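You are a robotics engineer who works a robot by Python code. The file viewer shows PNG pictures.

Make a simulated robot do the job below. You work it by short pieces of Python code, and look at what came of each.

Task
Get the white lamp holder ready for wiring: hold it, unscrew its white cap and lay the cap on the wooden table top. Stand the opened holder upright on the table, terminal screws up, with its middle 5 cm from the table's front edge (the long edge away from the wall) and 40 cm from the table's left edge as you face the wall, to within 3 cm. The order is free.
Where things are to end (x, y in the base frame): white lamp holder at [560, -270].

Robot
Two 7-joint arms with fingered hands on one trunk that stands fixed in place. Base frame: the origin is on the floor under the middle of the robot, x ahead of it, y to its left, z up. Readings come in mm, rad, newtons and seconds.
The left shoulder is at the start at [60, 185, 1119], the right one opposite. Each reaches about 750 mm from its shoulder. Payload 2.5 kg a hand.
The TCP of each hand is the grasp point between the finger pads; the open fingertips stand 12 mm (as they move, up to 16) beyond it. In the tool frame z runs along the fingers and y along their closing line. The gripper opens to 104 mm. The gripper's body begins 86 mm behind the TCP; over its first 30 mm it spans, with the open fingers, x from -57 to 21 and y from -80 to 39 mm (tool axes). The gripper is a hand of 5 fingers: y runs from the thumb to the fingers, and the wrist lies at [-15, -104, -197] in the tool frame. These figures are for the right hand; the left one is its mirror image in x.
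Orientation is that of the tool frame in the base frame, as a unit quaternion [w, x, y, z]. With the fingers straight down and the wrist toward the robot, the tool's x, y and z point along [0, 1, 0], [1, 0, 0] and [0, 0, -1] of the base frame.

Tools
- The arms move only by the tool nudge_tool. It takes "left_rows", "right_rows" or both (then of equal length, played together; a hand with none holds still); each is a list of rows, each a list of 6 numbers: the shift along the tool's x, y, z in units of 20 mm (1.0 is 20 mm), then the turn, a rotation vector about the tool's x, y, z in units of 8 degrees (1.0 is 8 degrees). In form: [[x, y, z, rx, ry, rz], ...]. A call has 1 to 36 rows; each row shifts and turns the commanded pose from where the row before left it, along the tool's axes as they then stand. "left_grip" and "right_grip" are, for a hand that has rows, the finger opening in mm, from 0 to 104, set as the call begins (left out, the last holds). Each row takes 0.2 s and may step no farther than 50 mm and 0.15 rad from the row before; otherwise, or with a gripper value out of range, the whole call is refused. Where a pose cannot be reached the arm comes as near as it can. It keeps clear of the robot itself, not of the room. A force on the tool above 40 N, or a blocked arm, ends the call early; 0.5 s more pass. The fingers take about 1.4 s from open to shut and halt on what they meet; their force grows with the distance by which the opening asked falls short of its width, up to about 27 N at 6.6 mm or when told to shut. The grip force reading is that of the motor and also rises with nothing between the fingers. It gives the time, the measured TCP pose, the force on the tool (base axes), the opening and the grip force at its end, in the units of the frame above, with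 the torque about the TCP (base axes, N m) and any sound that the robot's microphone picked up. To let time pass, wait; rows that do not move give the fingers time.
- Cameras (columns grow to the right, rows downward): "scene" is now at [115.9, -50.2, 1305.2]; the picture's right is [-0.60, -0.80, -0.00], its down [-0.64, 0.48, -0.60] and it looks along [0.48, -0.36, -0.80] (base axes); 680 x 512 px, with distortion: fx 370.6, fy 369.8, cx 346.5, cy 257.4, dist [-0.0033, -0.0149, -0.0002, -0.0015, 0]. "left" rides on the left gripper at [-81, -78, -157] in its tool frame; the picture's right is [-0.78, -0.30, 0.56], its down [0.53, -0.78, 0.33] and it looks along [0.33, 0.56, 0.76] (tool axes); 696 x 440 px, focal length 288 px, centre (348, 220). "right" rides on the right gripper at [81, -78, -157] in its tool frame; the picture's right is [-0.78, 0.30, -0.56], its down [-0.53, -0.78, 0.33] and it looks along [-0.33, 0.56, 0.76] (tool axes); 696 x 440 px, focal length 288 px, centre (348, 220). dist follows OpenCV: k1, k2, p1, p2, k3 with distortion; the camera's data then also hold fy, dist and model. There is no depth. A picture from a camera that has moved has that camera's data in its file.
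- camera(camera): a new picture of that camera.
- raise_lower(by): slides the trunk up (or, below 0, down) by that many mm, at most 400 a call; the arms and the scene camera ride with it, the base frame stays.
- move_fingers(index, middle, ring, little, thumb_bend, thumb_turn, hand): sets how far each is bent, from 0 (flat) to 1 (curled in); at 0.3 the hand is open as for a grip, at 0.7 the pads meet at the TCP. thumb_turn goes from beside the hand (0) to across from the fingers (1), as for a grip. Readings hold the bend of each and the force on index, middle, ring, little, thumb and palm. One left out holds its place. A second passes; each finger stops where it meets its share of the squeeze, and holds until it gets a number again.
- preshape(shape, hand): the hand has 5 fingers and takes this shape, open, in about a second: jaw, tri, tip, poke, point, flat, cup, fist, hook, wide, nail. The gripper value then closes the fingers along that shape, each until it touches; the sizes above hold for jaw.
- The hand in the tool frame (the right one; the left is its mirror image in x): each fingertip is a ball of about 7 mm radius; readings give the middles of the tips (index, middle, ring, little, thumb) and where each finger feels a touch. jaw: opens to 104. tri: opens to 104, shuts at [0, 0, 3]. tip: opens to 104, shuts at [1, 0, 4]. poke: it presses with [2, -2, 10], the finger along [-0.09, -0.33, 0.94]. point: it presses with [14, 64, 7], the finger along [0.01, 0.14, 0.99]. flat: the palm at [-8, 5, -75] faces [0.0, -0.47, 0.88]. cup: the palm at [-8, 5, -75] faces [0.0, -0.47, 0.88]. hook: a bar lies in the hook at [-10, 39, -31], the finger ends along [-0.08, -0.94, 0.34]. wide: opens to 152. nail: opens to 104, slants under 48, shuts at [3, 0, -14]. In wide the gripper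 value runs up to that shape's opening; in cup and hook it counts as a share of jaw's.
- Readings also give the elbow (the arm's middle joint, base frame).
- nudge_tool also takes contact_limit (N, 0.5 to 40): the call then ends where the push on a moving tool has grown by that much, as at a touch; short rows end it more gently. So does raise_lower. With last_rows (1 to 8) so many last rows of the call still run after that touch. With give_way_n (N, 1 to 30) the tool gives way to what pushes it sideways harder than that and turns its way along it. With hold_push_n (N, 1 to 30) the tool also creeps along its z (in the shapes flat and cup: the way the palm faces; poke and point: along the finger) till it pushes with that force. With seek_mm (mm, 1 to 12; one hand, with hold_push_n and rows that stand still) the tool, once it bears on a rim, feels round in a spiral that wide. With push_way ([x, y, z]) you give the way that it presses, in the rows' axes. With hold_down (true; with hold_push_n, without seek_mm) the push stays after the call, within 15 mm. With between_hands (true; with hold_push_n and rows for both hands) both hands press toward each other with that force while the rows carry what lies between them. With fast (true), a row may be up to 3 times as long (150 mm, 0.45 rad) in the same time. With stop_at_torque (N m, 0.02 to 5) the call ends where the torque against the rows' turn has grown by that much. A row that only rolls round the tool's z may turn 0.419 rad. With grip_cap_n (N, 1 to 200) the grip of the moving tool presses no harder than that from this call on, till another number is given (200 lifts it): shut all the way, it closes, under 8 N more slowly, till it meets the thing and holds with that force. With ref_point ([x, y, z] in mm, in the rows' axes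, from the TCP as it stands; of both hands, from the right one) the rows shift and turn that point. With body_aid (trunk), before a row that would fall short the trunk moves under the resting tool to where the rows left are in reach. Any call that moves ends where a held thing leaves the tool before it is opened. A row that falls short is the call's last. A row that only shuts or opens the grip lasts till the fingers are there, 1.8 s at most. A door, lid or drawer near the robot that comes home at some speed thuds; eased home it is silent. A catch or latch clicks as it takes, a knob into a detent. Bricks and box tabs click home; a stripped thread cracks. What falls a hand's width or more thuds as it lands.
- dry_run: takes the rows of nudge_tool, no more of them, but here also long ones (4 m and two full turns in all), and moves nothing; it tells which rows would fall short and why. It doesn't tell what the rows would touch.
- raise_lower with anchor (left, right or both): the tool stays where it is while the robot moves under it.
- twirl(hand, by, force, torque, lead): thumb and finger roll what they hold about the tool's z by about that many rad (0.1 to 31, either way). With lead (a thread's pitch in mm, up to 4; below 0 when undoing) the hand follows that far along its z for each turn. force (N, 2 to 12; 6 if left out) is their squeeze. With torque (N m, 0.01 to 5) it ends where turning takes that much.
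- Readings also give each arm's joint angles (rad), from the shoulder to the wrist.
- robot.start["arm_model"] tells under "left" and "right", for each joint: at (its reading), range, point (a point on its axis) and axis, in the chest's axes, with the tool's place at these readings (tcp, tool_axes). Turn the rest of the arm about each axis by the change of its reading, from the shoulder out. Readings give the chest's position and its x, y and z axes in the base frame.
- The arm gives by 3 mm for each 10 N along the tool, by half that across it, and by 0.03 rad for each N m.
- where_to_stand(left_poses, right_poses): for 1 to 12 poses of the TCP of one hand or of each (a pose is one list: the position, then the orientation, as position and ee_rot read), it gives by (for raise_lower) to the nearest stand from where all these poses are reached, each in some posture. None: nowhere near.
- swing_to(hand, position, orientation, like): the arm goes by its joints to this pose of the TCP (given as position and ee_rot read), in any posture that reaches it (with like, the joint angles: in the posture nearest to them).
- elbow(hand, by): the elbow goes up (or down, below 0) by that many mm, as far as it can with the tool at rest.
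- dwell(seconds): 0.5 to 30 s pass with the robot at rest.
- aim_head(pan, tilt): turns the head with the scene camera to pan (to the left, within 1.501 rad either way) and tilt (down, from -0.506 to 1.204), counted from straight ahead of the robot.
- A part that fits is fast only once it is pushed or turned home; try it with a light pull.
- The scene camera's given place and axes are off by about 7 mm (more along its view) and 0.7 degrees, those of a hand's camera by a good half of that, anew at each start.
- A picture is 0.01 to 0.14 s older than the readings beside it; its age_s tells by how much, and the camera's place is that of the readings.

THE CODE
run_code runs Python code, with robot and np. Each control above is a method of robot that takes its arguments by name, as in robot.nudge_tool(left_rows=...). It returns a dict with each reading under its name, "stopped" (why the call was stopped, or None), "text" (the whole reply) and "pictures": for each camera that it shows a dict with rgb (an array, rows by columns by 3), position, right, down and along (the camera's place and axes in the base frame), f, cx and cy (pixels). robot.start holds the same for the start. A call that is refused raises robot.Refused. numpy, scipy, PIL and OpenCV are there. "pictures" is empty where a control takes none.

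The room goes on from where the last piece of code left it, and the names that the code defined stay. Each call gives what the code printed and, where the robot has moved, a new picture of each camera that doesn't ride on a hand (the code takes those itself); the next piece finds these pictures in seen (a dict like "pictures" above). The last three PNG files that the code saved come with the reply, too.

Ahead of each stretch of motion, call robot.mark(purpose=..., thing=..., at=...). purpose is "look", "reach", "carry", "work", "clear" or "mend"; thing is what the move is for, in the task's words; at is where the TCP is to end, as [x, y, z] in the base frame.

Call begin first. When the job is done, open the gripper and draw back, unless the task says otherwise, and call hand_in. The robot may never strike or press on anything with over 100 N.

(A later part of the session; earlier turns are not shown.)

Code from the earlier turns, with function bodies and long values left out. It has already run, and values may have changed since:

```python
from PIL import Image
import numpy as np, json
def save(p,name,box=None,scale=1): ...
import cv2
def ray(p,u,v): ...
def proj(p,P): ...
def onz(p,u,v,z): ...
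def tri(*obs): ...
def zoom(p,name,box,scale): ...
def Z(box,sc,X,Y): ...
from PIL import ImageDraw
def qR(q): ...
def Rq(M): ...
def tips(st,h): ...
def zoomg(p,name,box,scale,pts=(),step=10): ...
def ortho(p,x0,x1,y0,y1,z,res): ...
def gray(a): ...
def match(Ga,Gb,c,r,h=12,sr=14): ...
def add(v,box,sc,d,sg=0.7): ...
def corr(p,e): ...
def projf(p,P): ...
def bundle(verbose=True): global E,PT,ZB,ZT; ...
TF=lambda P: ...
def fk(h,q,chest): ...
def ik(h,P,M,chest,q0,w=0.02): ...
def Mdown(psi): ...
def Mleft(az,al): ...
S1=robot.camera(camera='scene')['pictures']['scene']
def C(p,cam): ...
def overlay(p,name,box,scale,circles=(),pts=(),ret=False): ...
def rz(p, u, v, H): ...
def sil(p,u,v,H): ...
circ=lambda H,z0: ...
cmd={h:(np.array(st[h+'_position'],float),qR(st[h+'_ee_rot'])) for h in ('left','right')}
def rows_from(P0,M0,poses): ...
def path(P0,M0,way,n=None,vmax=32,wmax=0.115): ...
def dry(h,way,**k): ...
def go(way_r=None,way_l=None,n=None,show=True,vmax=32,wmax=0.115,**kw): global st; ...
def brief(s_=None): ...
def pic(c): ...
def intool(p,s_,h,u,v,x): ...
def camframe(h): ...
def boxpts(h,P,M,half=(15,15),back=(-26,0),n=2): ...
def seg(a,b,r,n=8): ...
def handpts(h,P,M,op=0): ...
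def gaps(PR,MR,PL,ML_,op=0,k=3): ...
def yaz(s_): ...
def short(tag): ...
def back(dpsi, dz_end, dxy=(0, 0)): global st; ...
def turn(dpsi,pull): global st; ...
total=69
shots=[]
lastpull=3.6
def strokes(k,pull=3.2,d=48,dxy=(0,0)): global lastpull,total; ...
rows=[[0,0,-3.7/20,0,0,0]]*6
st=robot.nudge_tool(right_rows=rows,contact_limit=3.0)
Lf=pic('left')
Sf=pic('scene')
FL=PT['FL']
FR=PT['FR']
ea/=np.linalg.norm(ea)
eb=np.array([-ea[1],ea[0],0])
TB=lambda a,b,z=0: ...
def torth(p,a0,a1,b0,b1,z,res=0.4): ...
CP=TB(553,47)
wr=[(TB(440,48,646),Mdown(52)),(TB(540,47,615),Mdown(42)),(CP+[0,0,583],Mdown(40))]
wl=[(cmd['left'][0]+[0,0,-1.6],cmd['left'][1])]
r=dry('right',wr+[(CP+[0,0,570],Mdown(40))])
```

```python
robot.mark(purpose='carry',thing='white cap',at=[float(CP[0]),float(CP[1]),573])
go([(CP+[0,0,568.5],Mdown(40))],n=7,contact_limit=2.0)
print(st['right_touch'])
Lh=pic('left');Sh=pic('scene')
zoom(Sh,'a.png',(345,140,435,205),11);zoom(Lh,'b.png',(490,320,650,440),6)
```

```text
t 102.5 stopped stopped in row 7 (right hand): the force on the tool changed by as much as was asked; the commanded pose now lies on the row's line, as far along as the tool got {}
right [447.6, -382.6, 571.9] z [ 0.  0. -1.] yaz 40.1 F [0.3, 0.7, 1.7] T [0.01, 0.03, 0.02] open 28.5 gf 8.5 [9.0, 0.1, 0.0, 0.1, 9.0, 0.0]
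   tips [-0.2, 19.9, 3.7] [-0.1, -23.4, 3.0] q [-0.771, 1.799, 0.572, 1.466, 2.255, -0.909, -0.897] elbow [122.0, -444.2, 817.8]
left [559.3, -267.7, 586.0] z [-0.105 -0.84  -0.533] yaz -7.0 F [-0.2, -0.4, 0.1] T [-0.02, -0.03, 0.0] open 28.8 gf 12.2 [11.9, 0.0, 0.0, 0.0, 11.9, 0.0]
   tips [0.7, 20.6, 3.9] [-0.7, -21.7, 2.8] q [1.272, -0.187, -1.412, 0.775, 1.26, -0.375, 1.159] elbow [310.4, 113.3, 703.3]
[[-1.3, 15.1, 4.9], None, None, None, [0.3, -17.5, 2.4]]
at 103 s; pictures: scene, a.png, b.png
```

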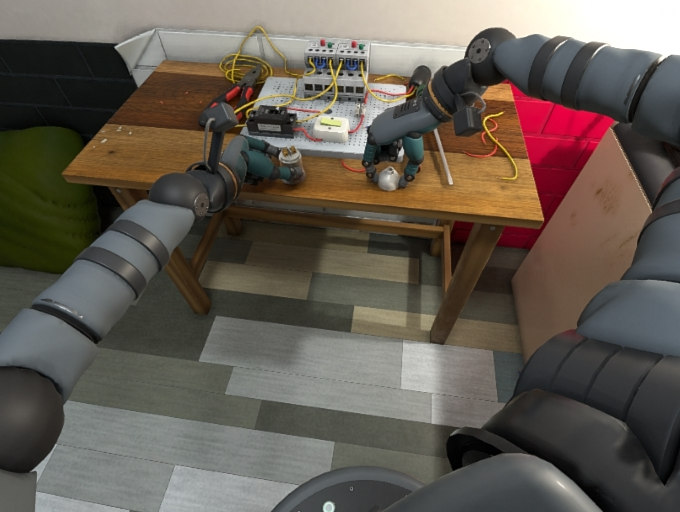

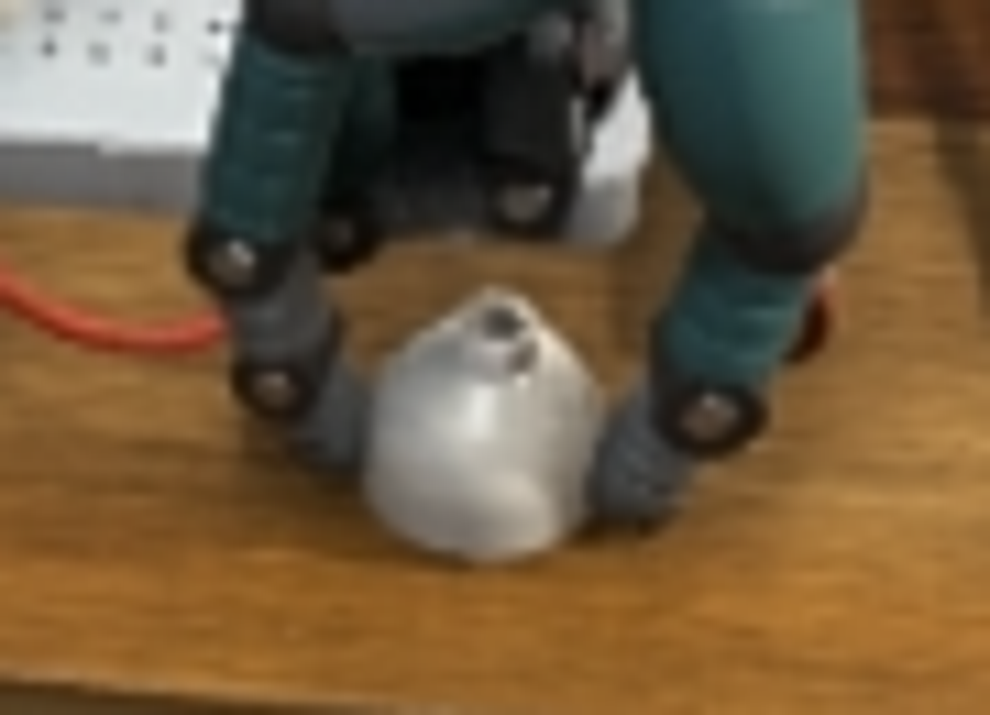

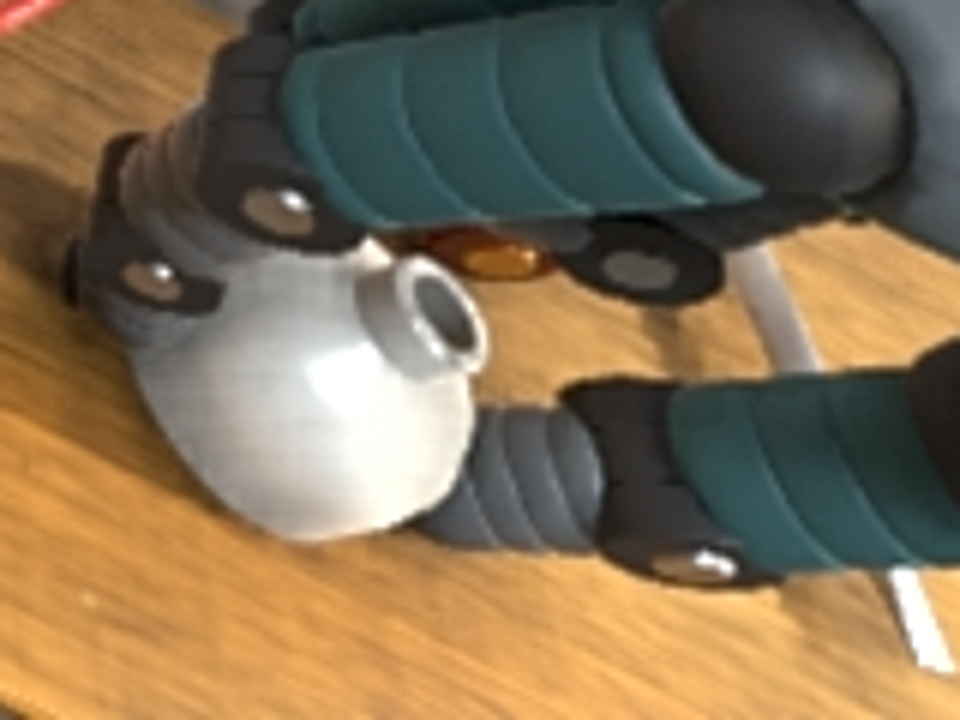

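```python
PLn=cmd['left'][0];MLn=cmd['left'][1];PRn=cmd['right'][0]
wr=[(PRn+[0,0,45],Mdown(40)),(PRn+[-45,15,135],Mdown(25))]
wl=[(PLn-MLn[:,2]*50,MLn),(PLn-MLn[:,2]*140+[-35,25,10],MLn)]
n=9
r=robot.dry_run(right_rows=rows_from(*cmd['right'],path(*cmd['right'],wr,n=n)),left_rows=rows_from(*cmd['left'],path(*cmd['left'],wl,n=n)));print(r['text'])
if r['text'].startswith('every row'):
    robot.mark(purpose='clear',thing='white cap and white lamp holder',at=[float(x) for x in wr[-1][0]])
    st=robot.nudge_tool(right_rows=[[0]*6],left_rows=[[0]*6],right_grip=50,left_grip=56);brief()
    if not st['stopped'] and st['right_opening']>44 and st['left_opening']>48:
        go(wr,wl,n=n)
    Li=pic('left');Ri=pic('right');Si=pic('scene')
    zoom(Si,'a.png',(230,110,450,215),6);save(Li,'b.png',None,2);save(Ri,'c.png',None,2)
```

```text
every row is in reach
left fingertips at the last pose, as now bent (base frame): [[559.0, -132.0, 668.0], [542.0, -71.0, 694.0], [543.0, -57.0, 685.0], [542.0, -47.0, 676.0], [517.0, -125.0, 669.0]]
right fingertips at the last pose, as now bent (base frame): [[419.0, -359.0, 703.0], [402.0, -376.0, 766.0], [407.0, -392.0, 773.0], [412.0, -403.0, 777.0], [379.0, -378.0, 704.0]]
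t 104.2 stopped None {}
right [447.6, -382.5, 571.8] z [ 0.  0. -1.] yaz 40.1 F [0.2, 0.3, 0.4] T [-0.01, 0.01, -0.02] open 49.9 gf 8.5 [0.2, 0.1, 0.0, 0.1, 0.4, 0.1]
   tips [0.4, 32.3, 3.6] [0.7, -31.8, 3.4] q [-0.771, 1.798, 0.572, 1.468, 2.255, -0.909, -0.897] elbow [122.0, -444.2, 817.8]
left [559.3, -267.6, 586.1] z [-0.105 -0.84  -0.533] yaz -7.0 F [0.7, -0.7, 0.2] T [-0.03, 0.04, 0.0] open 56.4 gf 0.0 [0.0, 0.1, 0.1, 0.0, 0.1, 0.1]
   tips [-0.3, 34.7, 4.1] [0.1, -36.0, 2.8] q [1.272, -0.185, -1.412, 0.775, 1.26, -0.375, 1.159] elbow [310.4, 113.3, 703.3]
t 105.0 stopped stopped in row 2 (right hand): the held thing left the tool; the commanded pose is now the measured one {}
right [447.3, -382.5, 571.9] z [ 0.  0. -1.] yaz 40.1 F [0.6, -0.2, -0.5] T [0.02, -0.02, -0.03] open 49.9 gf 0.0 [0.4, 0.1, 0.1, 0.1, 0.0, 0.0]
   tips [0.4, 32.3, 3.6] [-0.3, -32.7, 2.6] q [-0.77, 1.796, 0.571, 1.468, 2.255, -0.909, -0.897] elbow [122.0, -444.2, 817.8]
left [558.9, -267.7, 586.5] z [-0.105 -0.84  -0.533] yaz -7.0 F [0.9, -0.1, 0.0] T [0.0, -0.01, 0.02] open 56.4 gf 0.1 [0.1, 0.0, 0.0, 0.0, 0.0, 0.0]
   tips [-0.3, 34.7, 4.1] [0.1, -36.0, 2.8] q [1.29, -0.182, -1.452, 0.778, 1.283, -0.358, 1.18] elbow [310.2, 114.7, 706.8]
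at 105 s; pictures: scene, a.png, b.png, c.png
```

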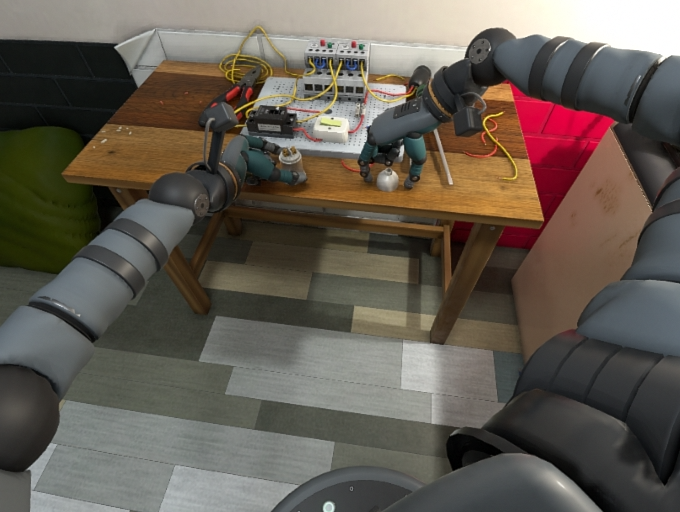

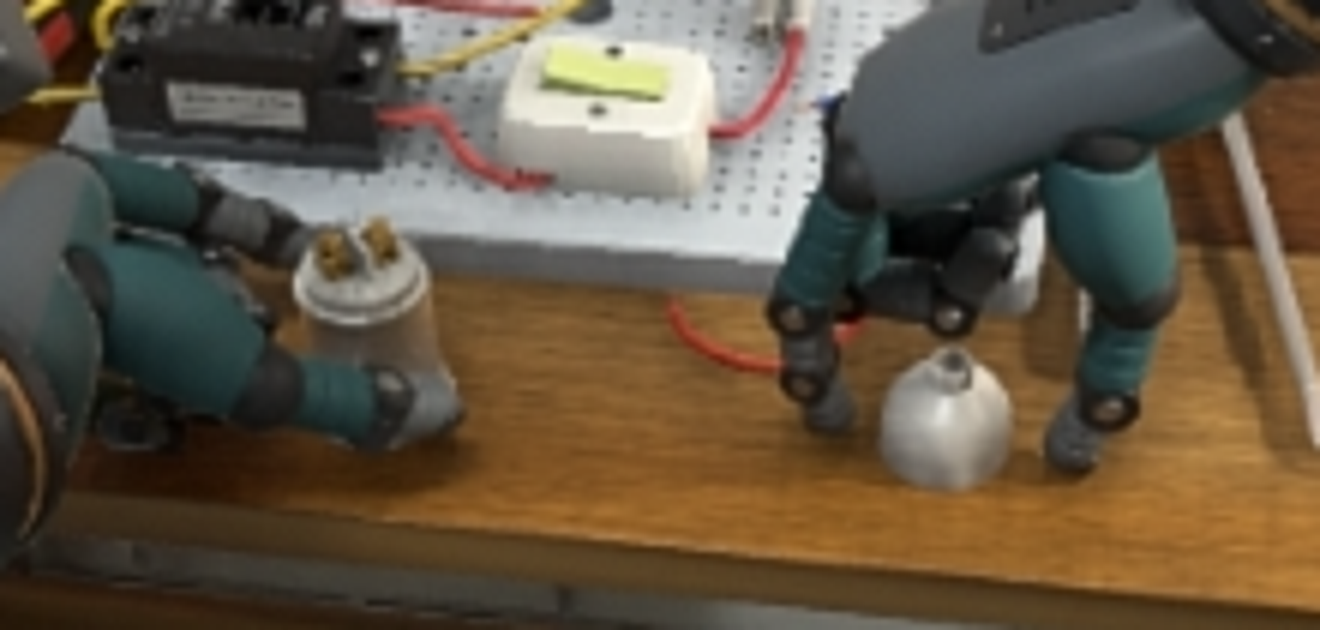

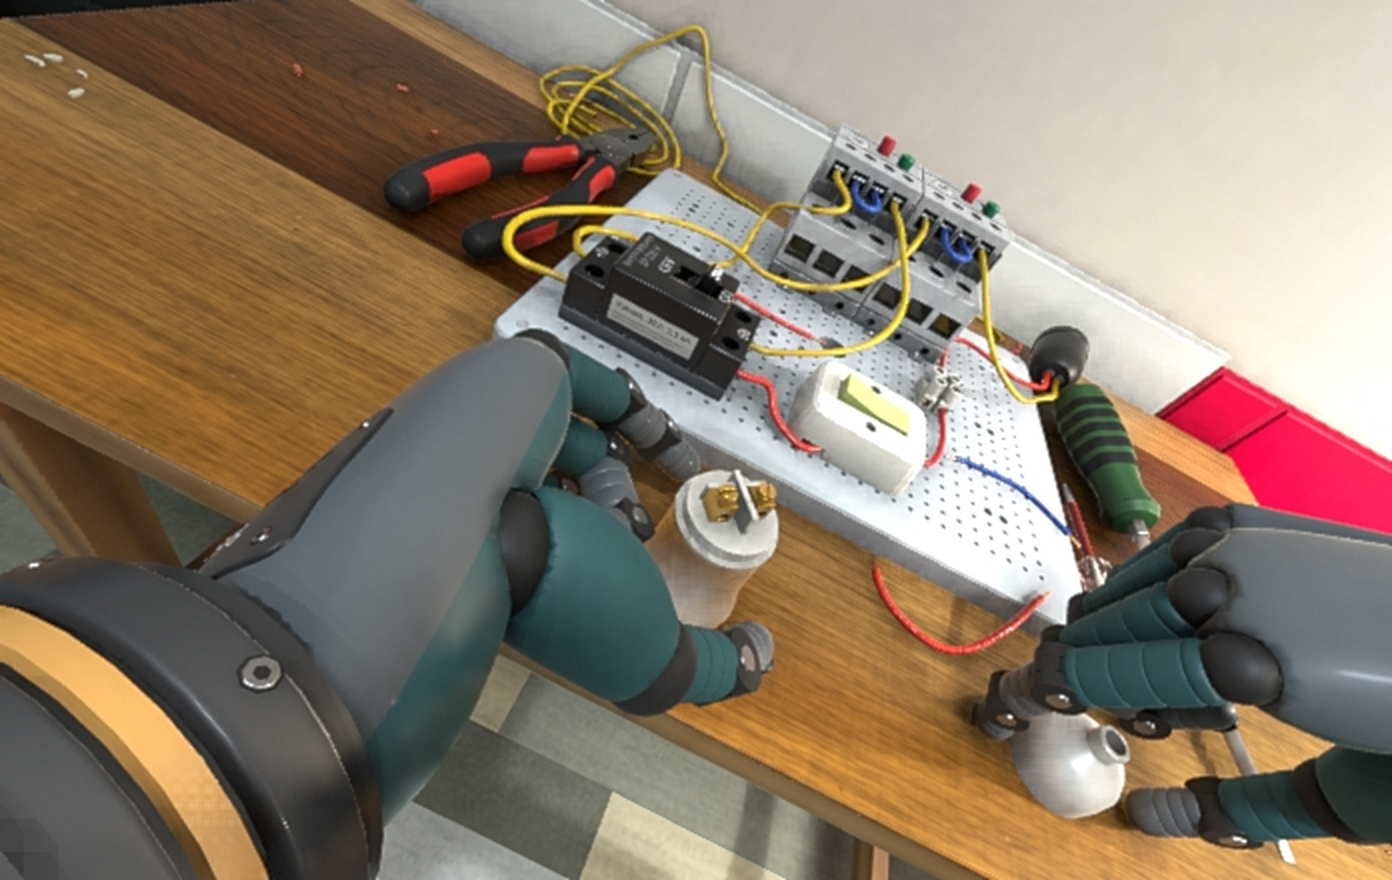

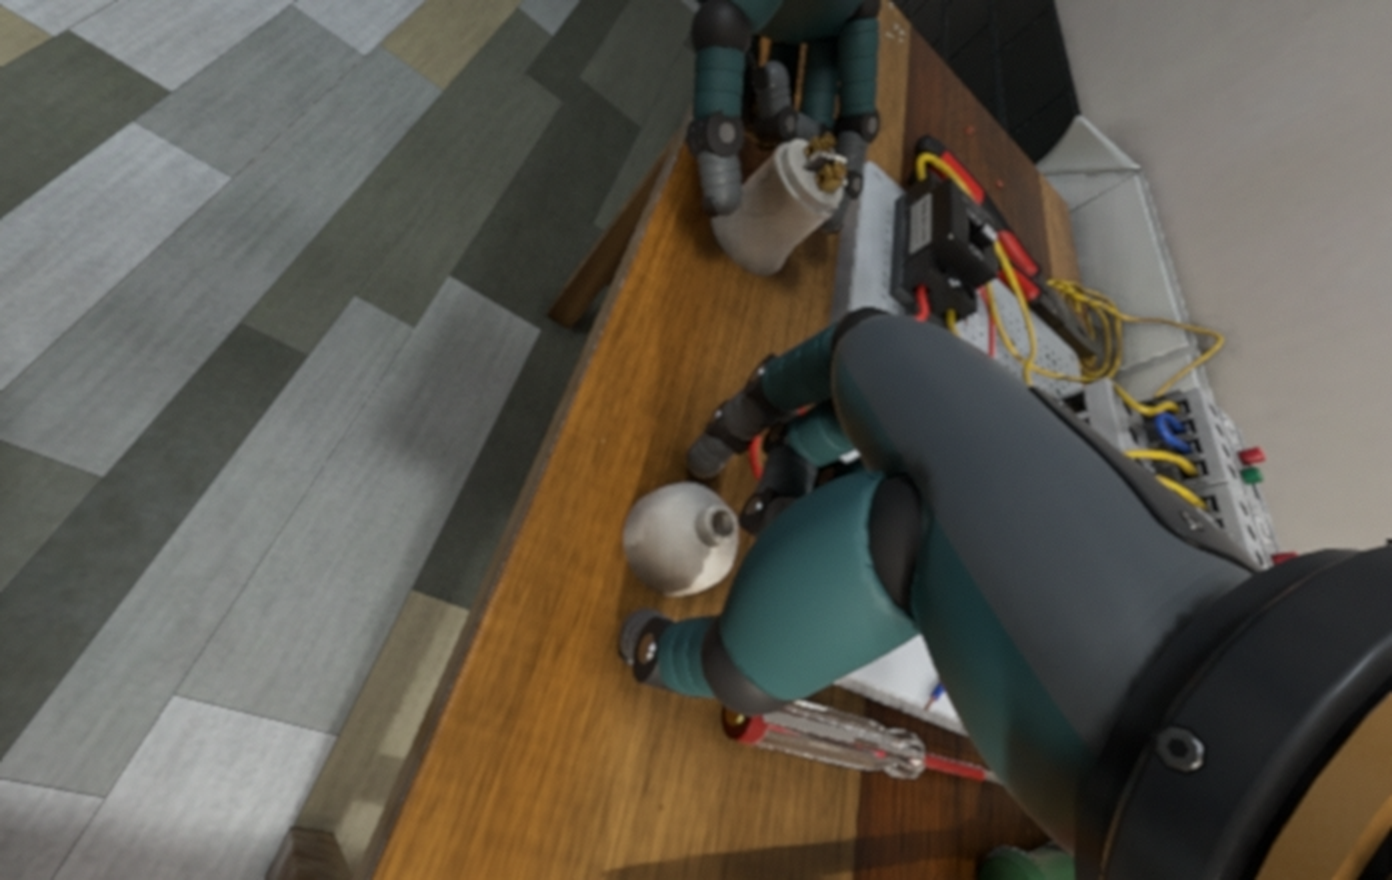

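```python
robot.mark(purpose='clear',thing='white cap and white lamp holder',at=[float(x) for x in wr[-1][0]])
go(wr,wl,n=9)
Li=pic('left');Ri=pic('right');Si=pic('scene')
Sic=C(Si,'scene')
overlay(Sic,'a.png',(230,110,450,215),6,[([560,-270,ZT],21,'red'),([560,-270,ZT+40],17.5,'blue'),([447,-383,ZT],17.5,'red')])
overlay(C(Li,'left'),'b.png',(250,80,600,380),3.5,[([560,-270,ZT],21,'red'),([560,-270,ZT+40],17.5,'blue')])
im1=Image.fromarray(S1['rgb']).crop((55,20,560,240)).resize((1262,550),Image.BICUBIC);im2=Image.fromarray(Si['rgb']).crop((55,20,560,240)).resize((1262,550),Image.BICUBIC)
Image.fromarray(np.vstack([im1,im2])).save('c.png')
print((np.array([560,-270,0])-FL)@ea,(np.array([560,-270,0])-FL)@eb)
```

```text
t 108.0 stopped None {}
right [401.0, -368.4, 709.6] z [-0.005  0.003 -1.   ] yaz 25.1 F [0.0, 0.7, -0.2] T [-0.01, 0.0, 0.02] open 49.9 gf 0.1 [0.0, 0.1, 0.0, 0.0, 0.0, 0.0]
   tips [0.4, 32.3, 3.6] [-0.3, -32.7, 2.6] q [-0.185, 1.623, 0.63, 1.73, 1.843, -1.368, -0.211] elbow [81.7, -451.3, 801.6]
left [536.9, -126.8, 672.2] z [-0.105 -0.84  -0.533] yaz -7.0 F [0.2, -0.1, -0.1] T [0.04, 0.03, 0.04] open 56.4 gf 0.1 [0.1, 0.0, 0.0, 0.1, 0.0, 0.0]
   tips [-0.3, 34.7, 4.1] [0.1, -36.0, 2.8] q [1.417, 0.405, -1.382, 1.497, 1.243, -0.562, 1.403] elbow [312.4, 271.4, 740.5]
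393.67588248955354 48.547802711755985
at 108 s; pictures: scene, a.png, b.png, c.png
```

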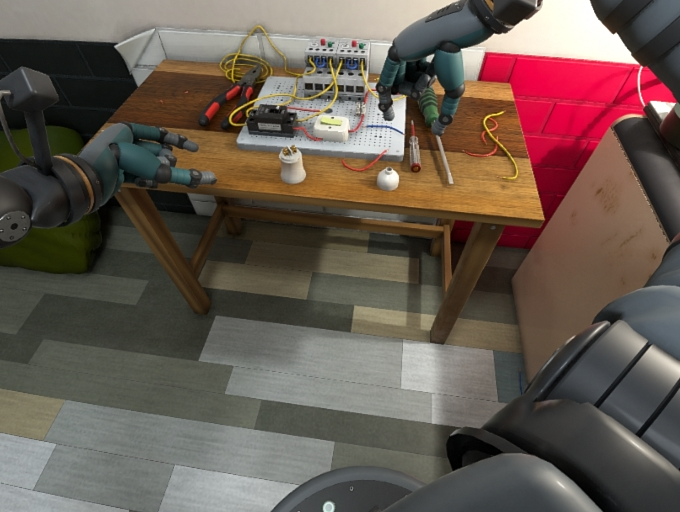

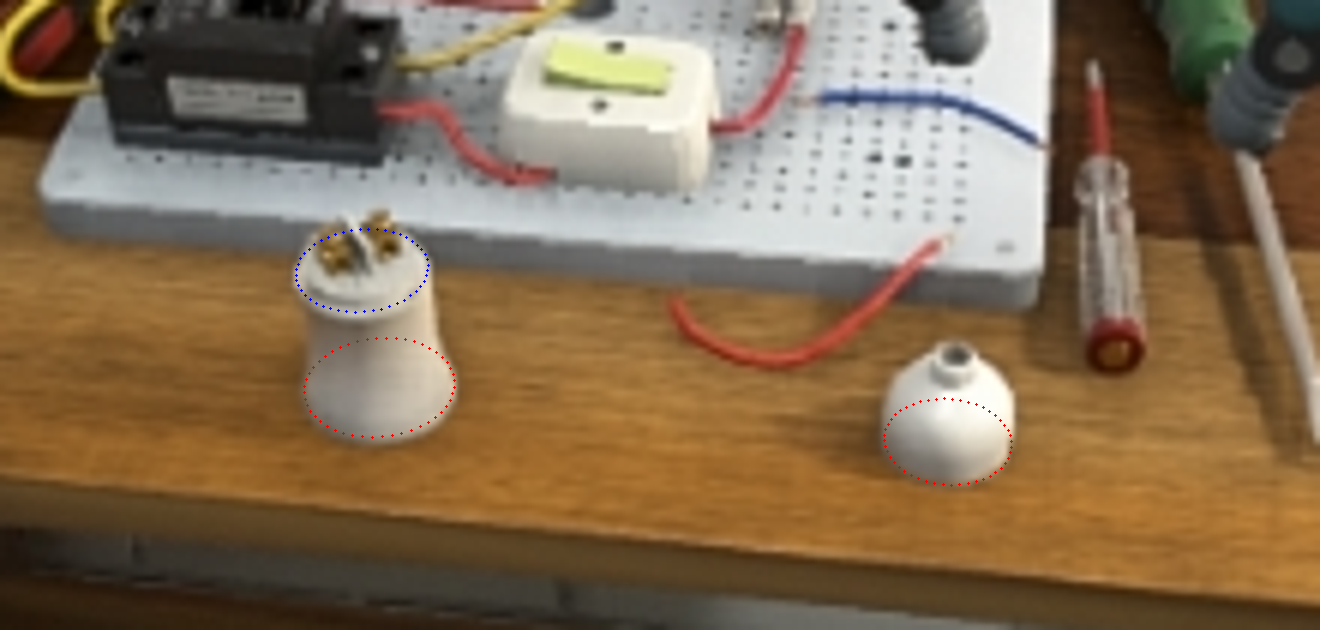

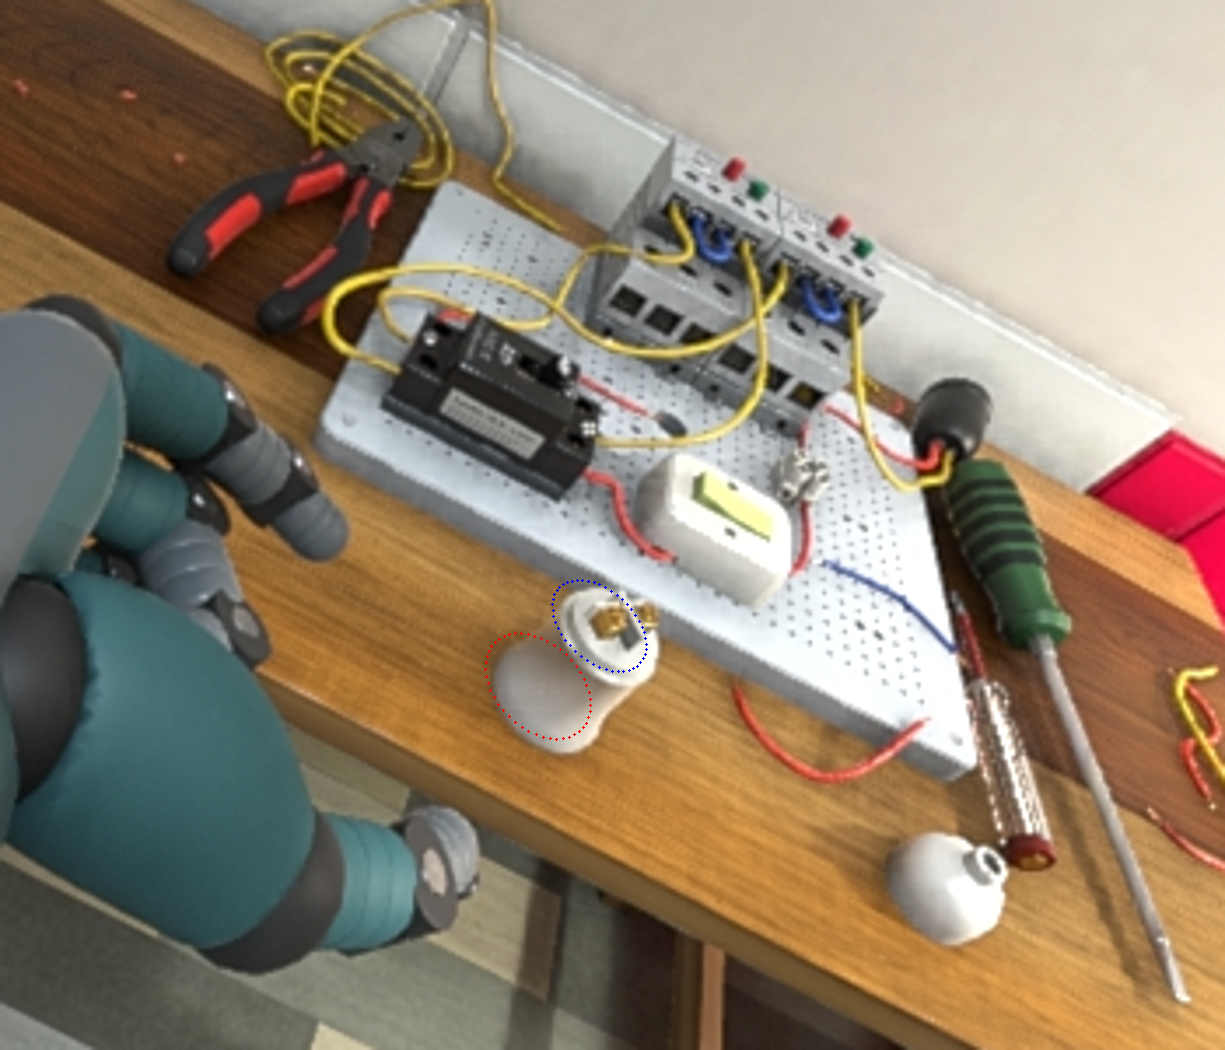

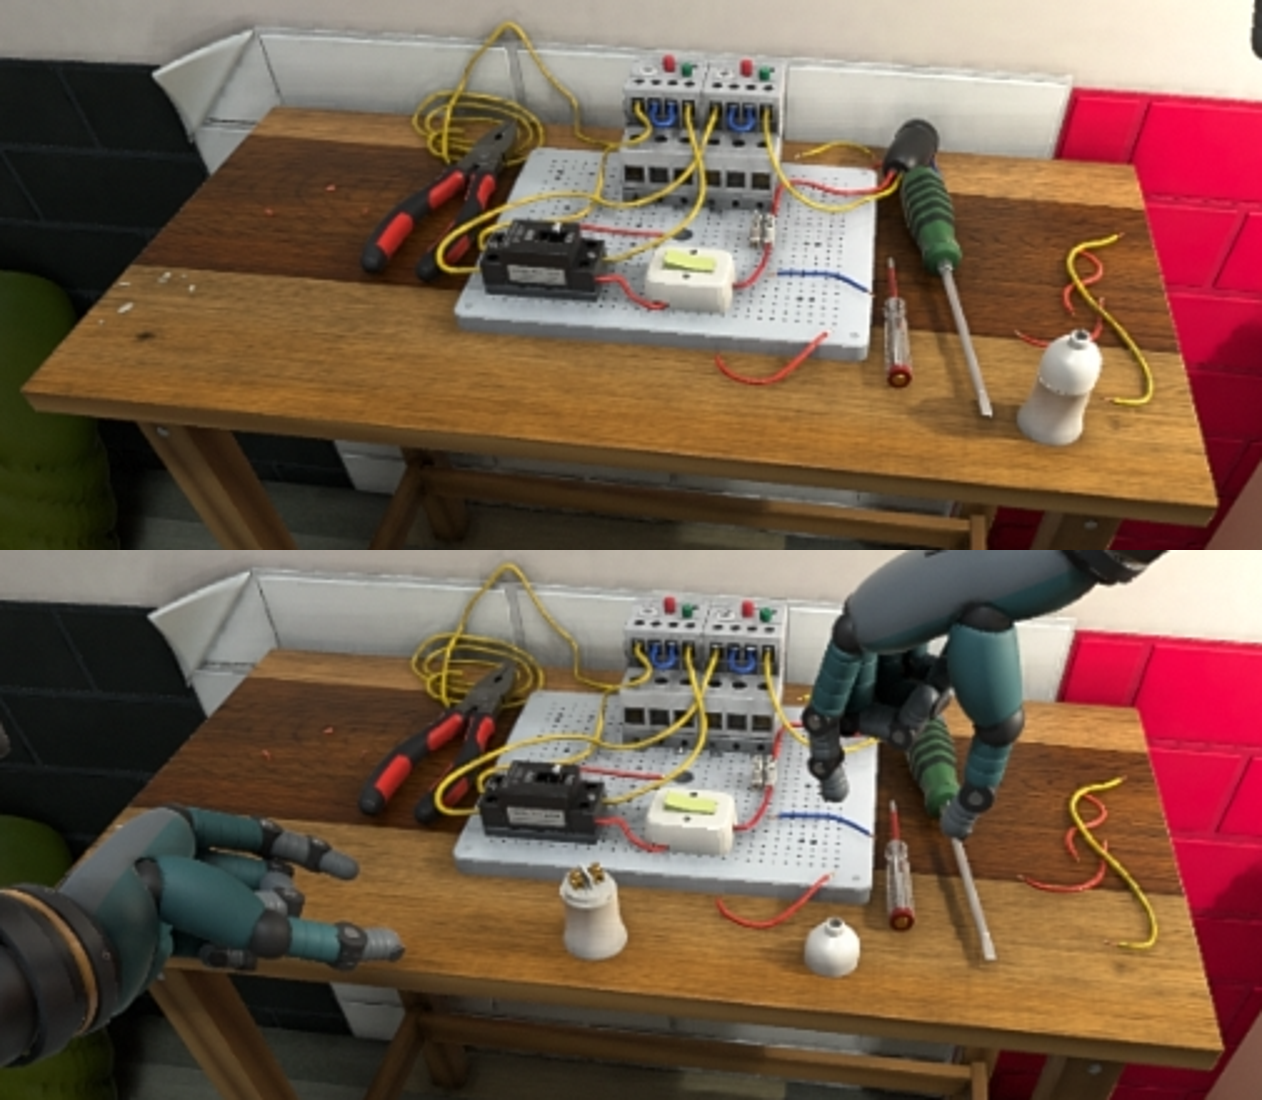

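Request:
hand_in()

```text
Handed in.
```

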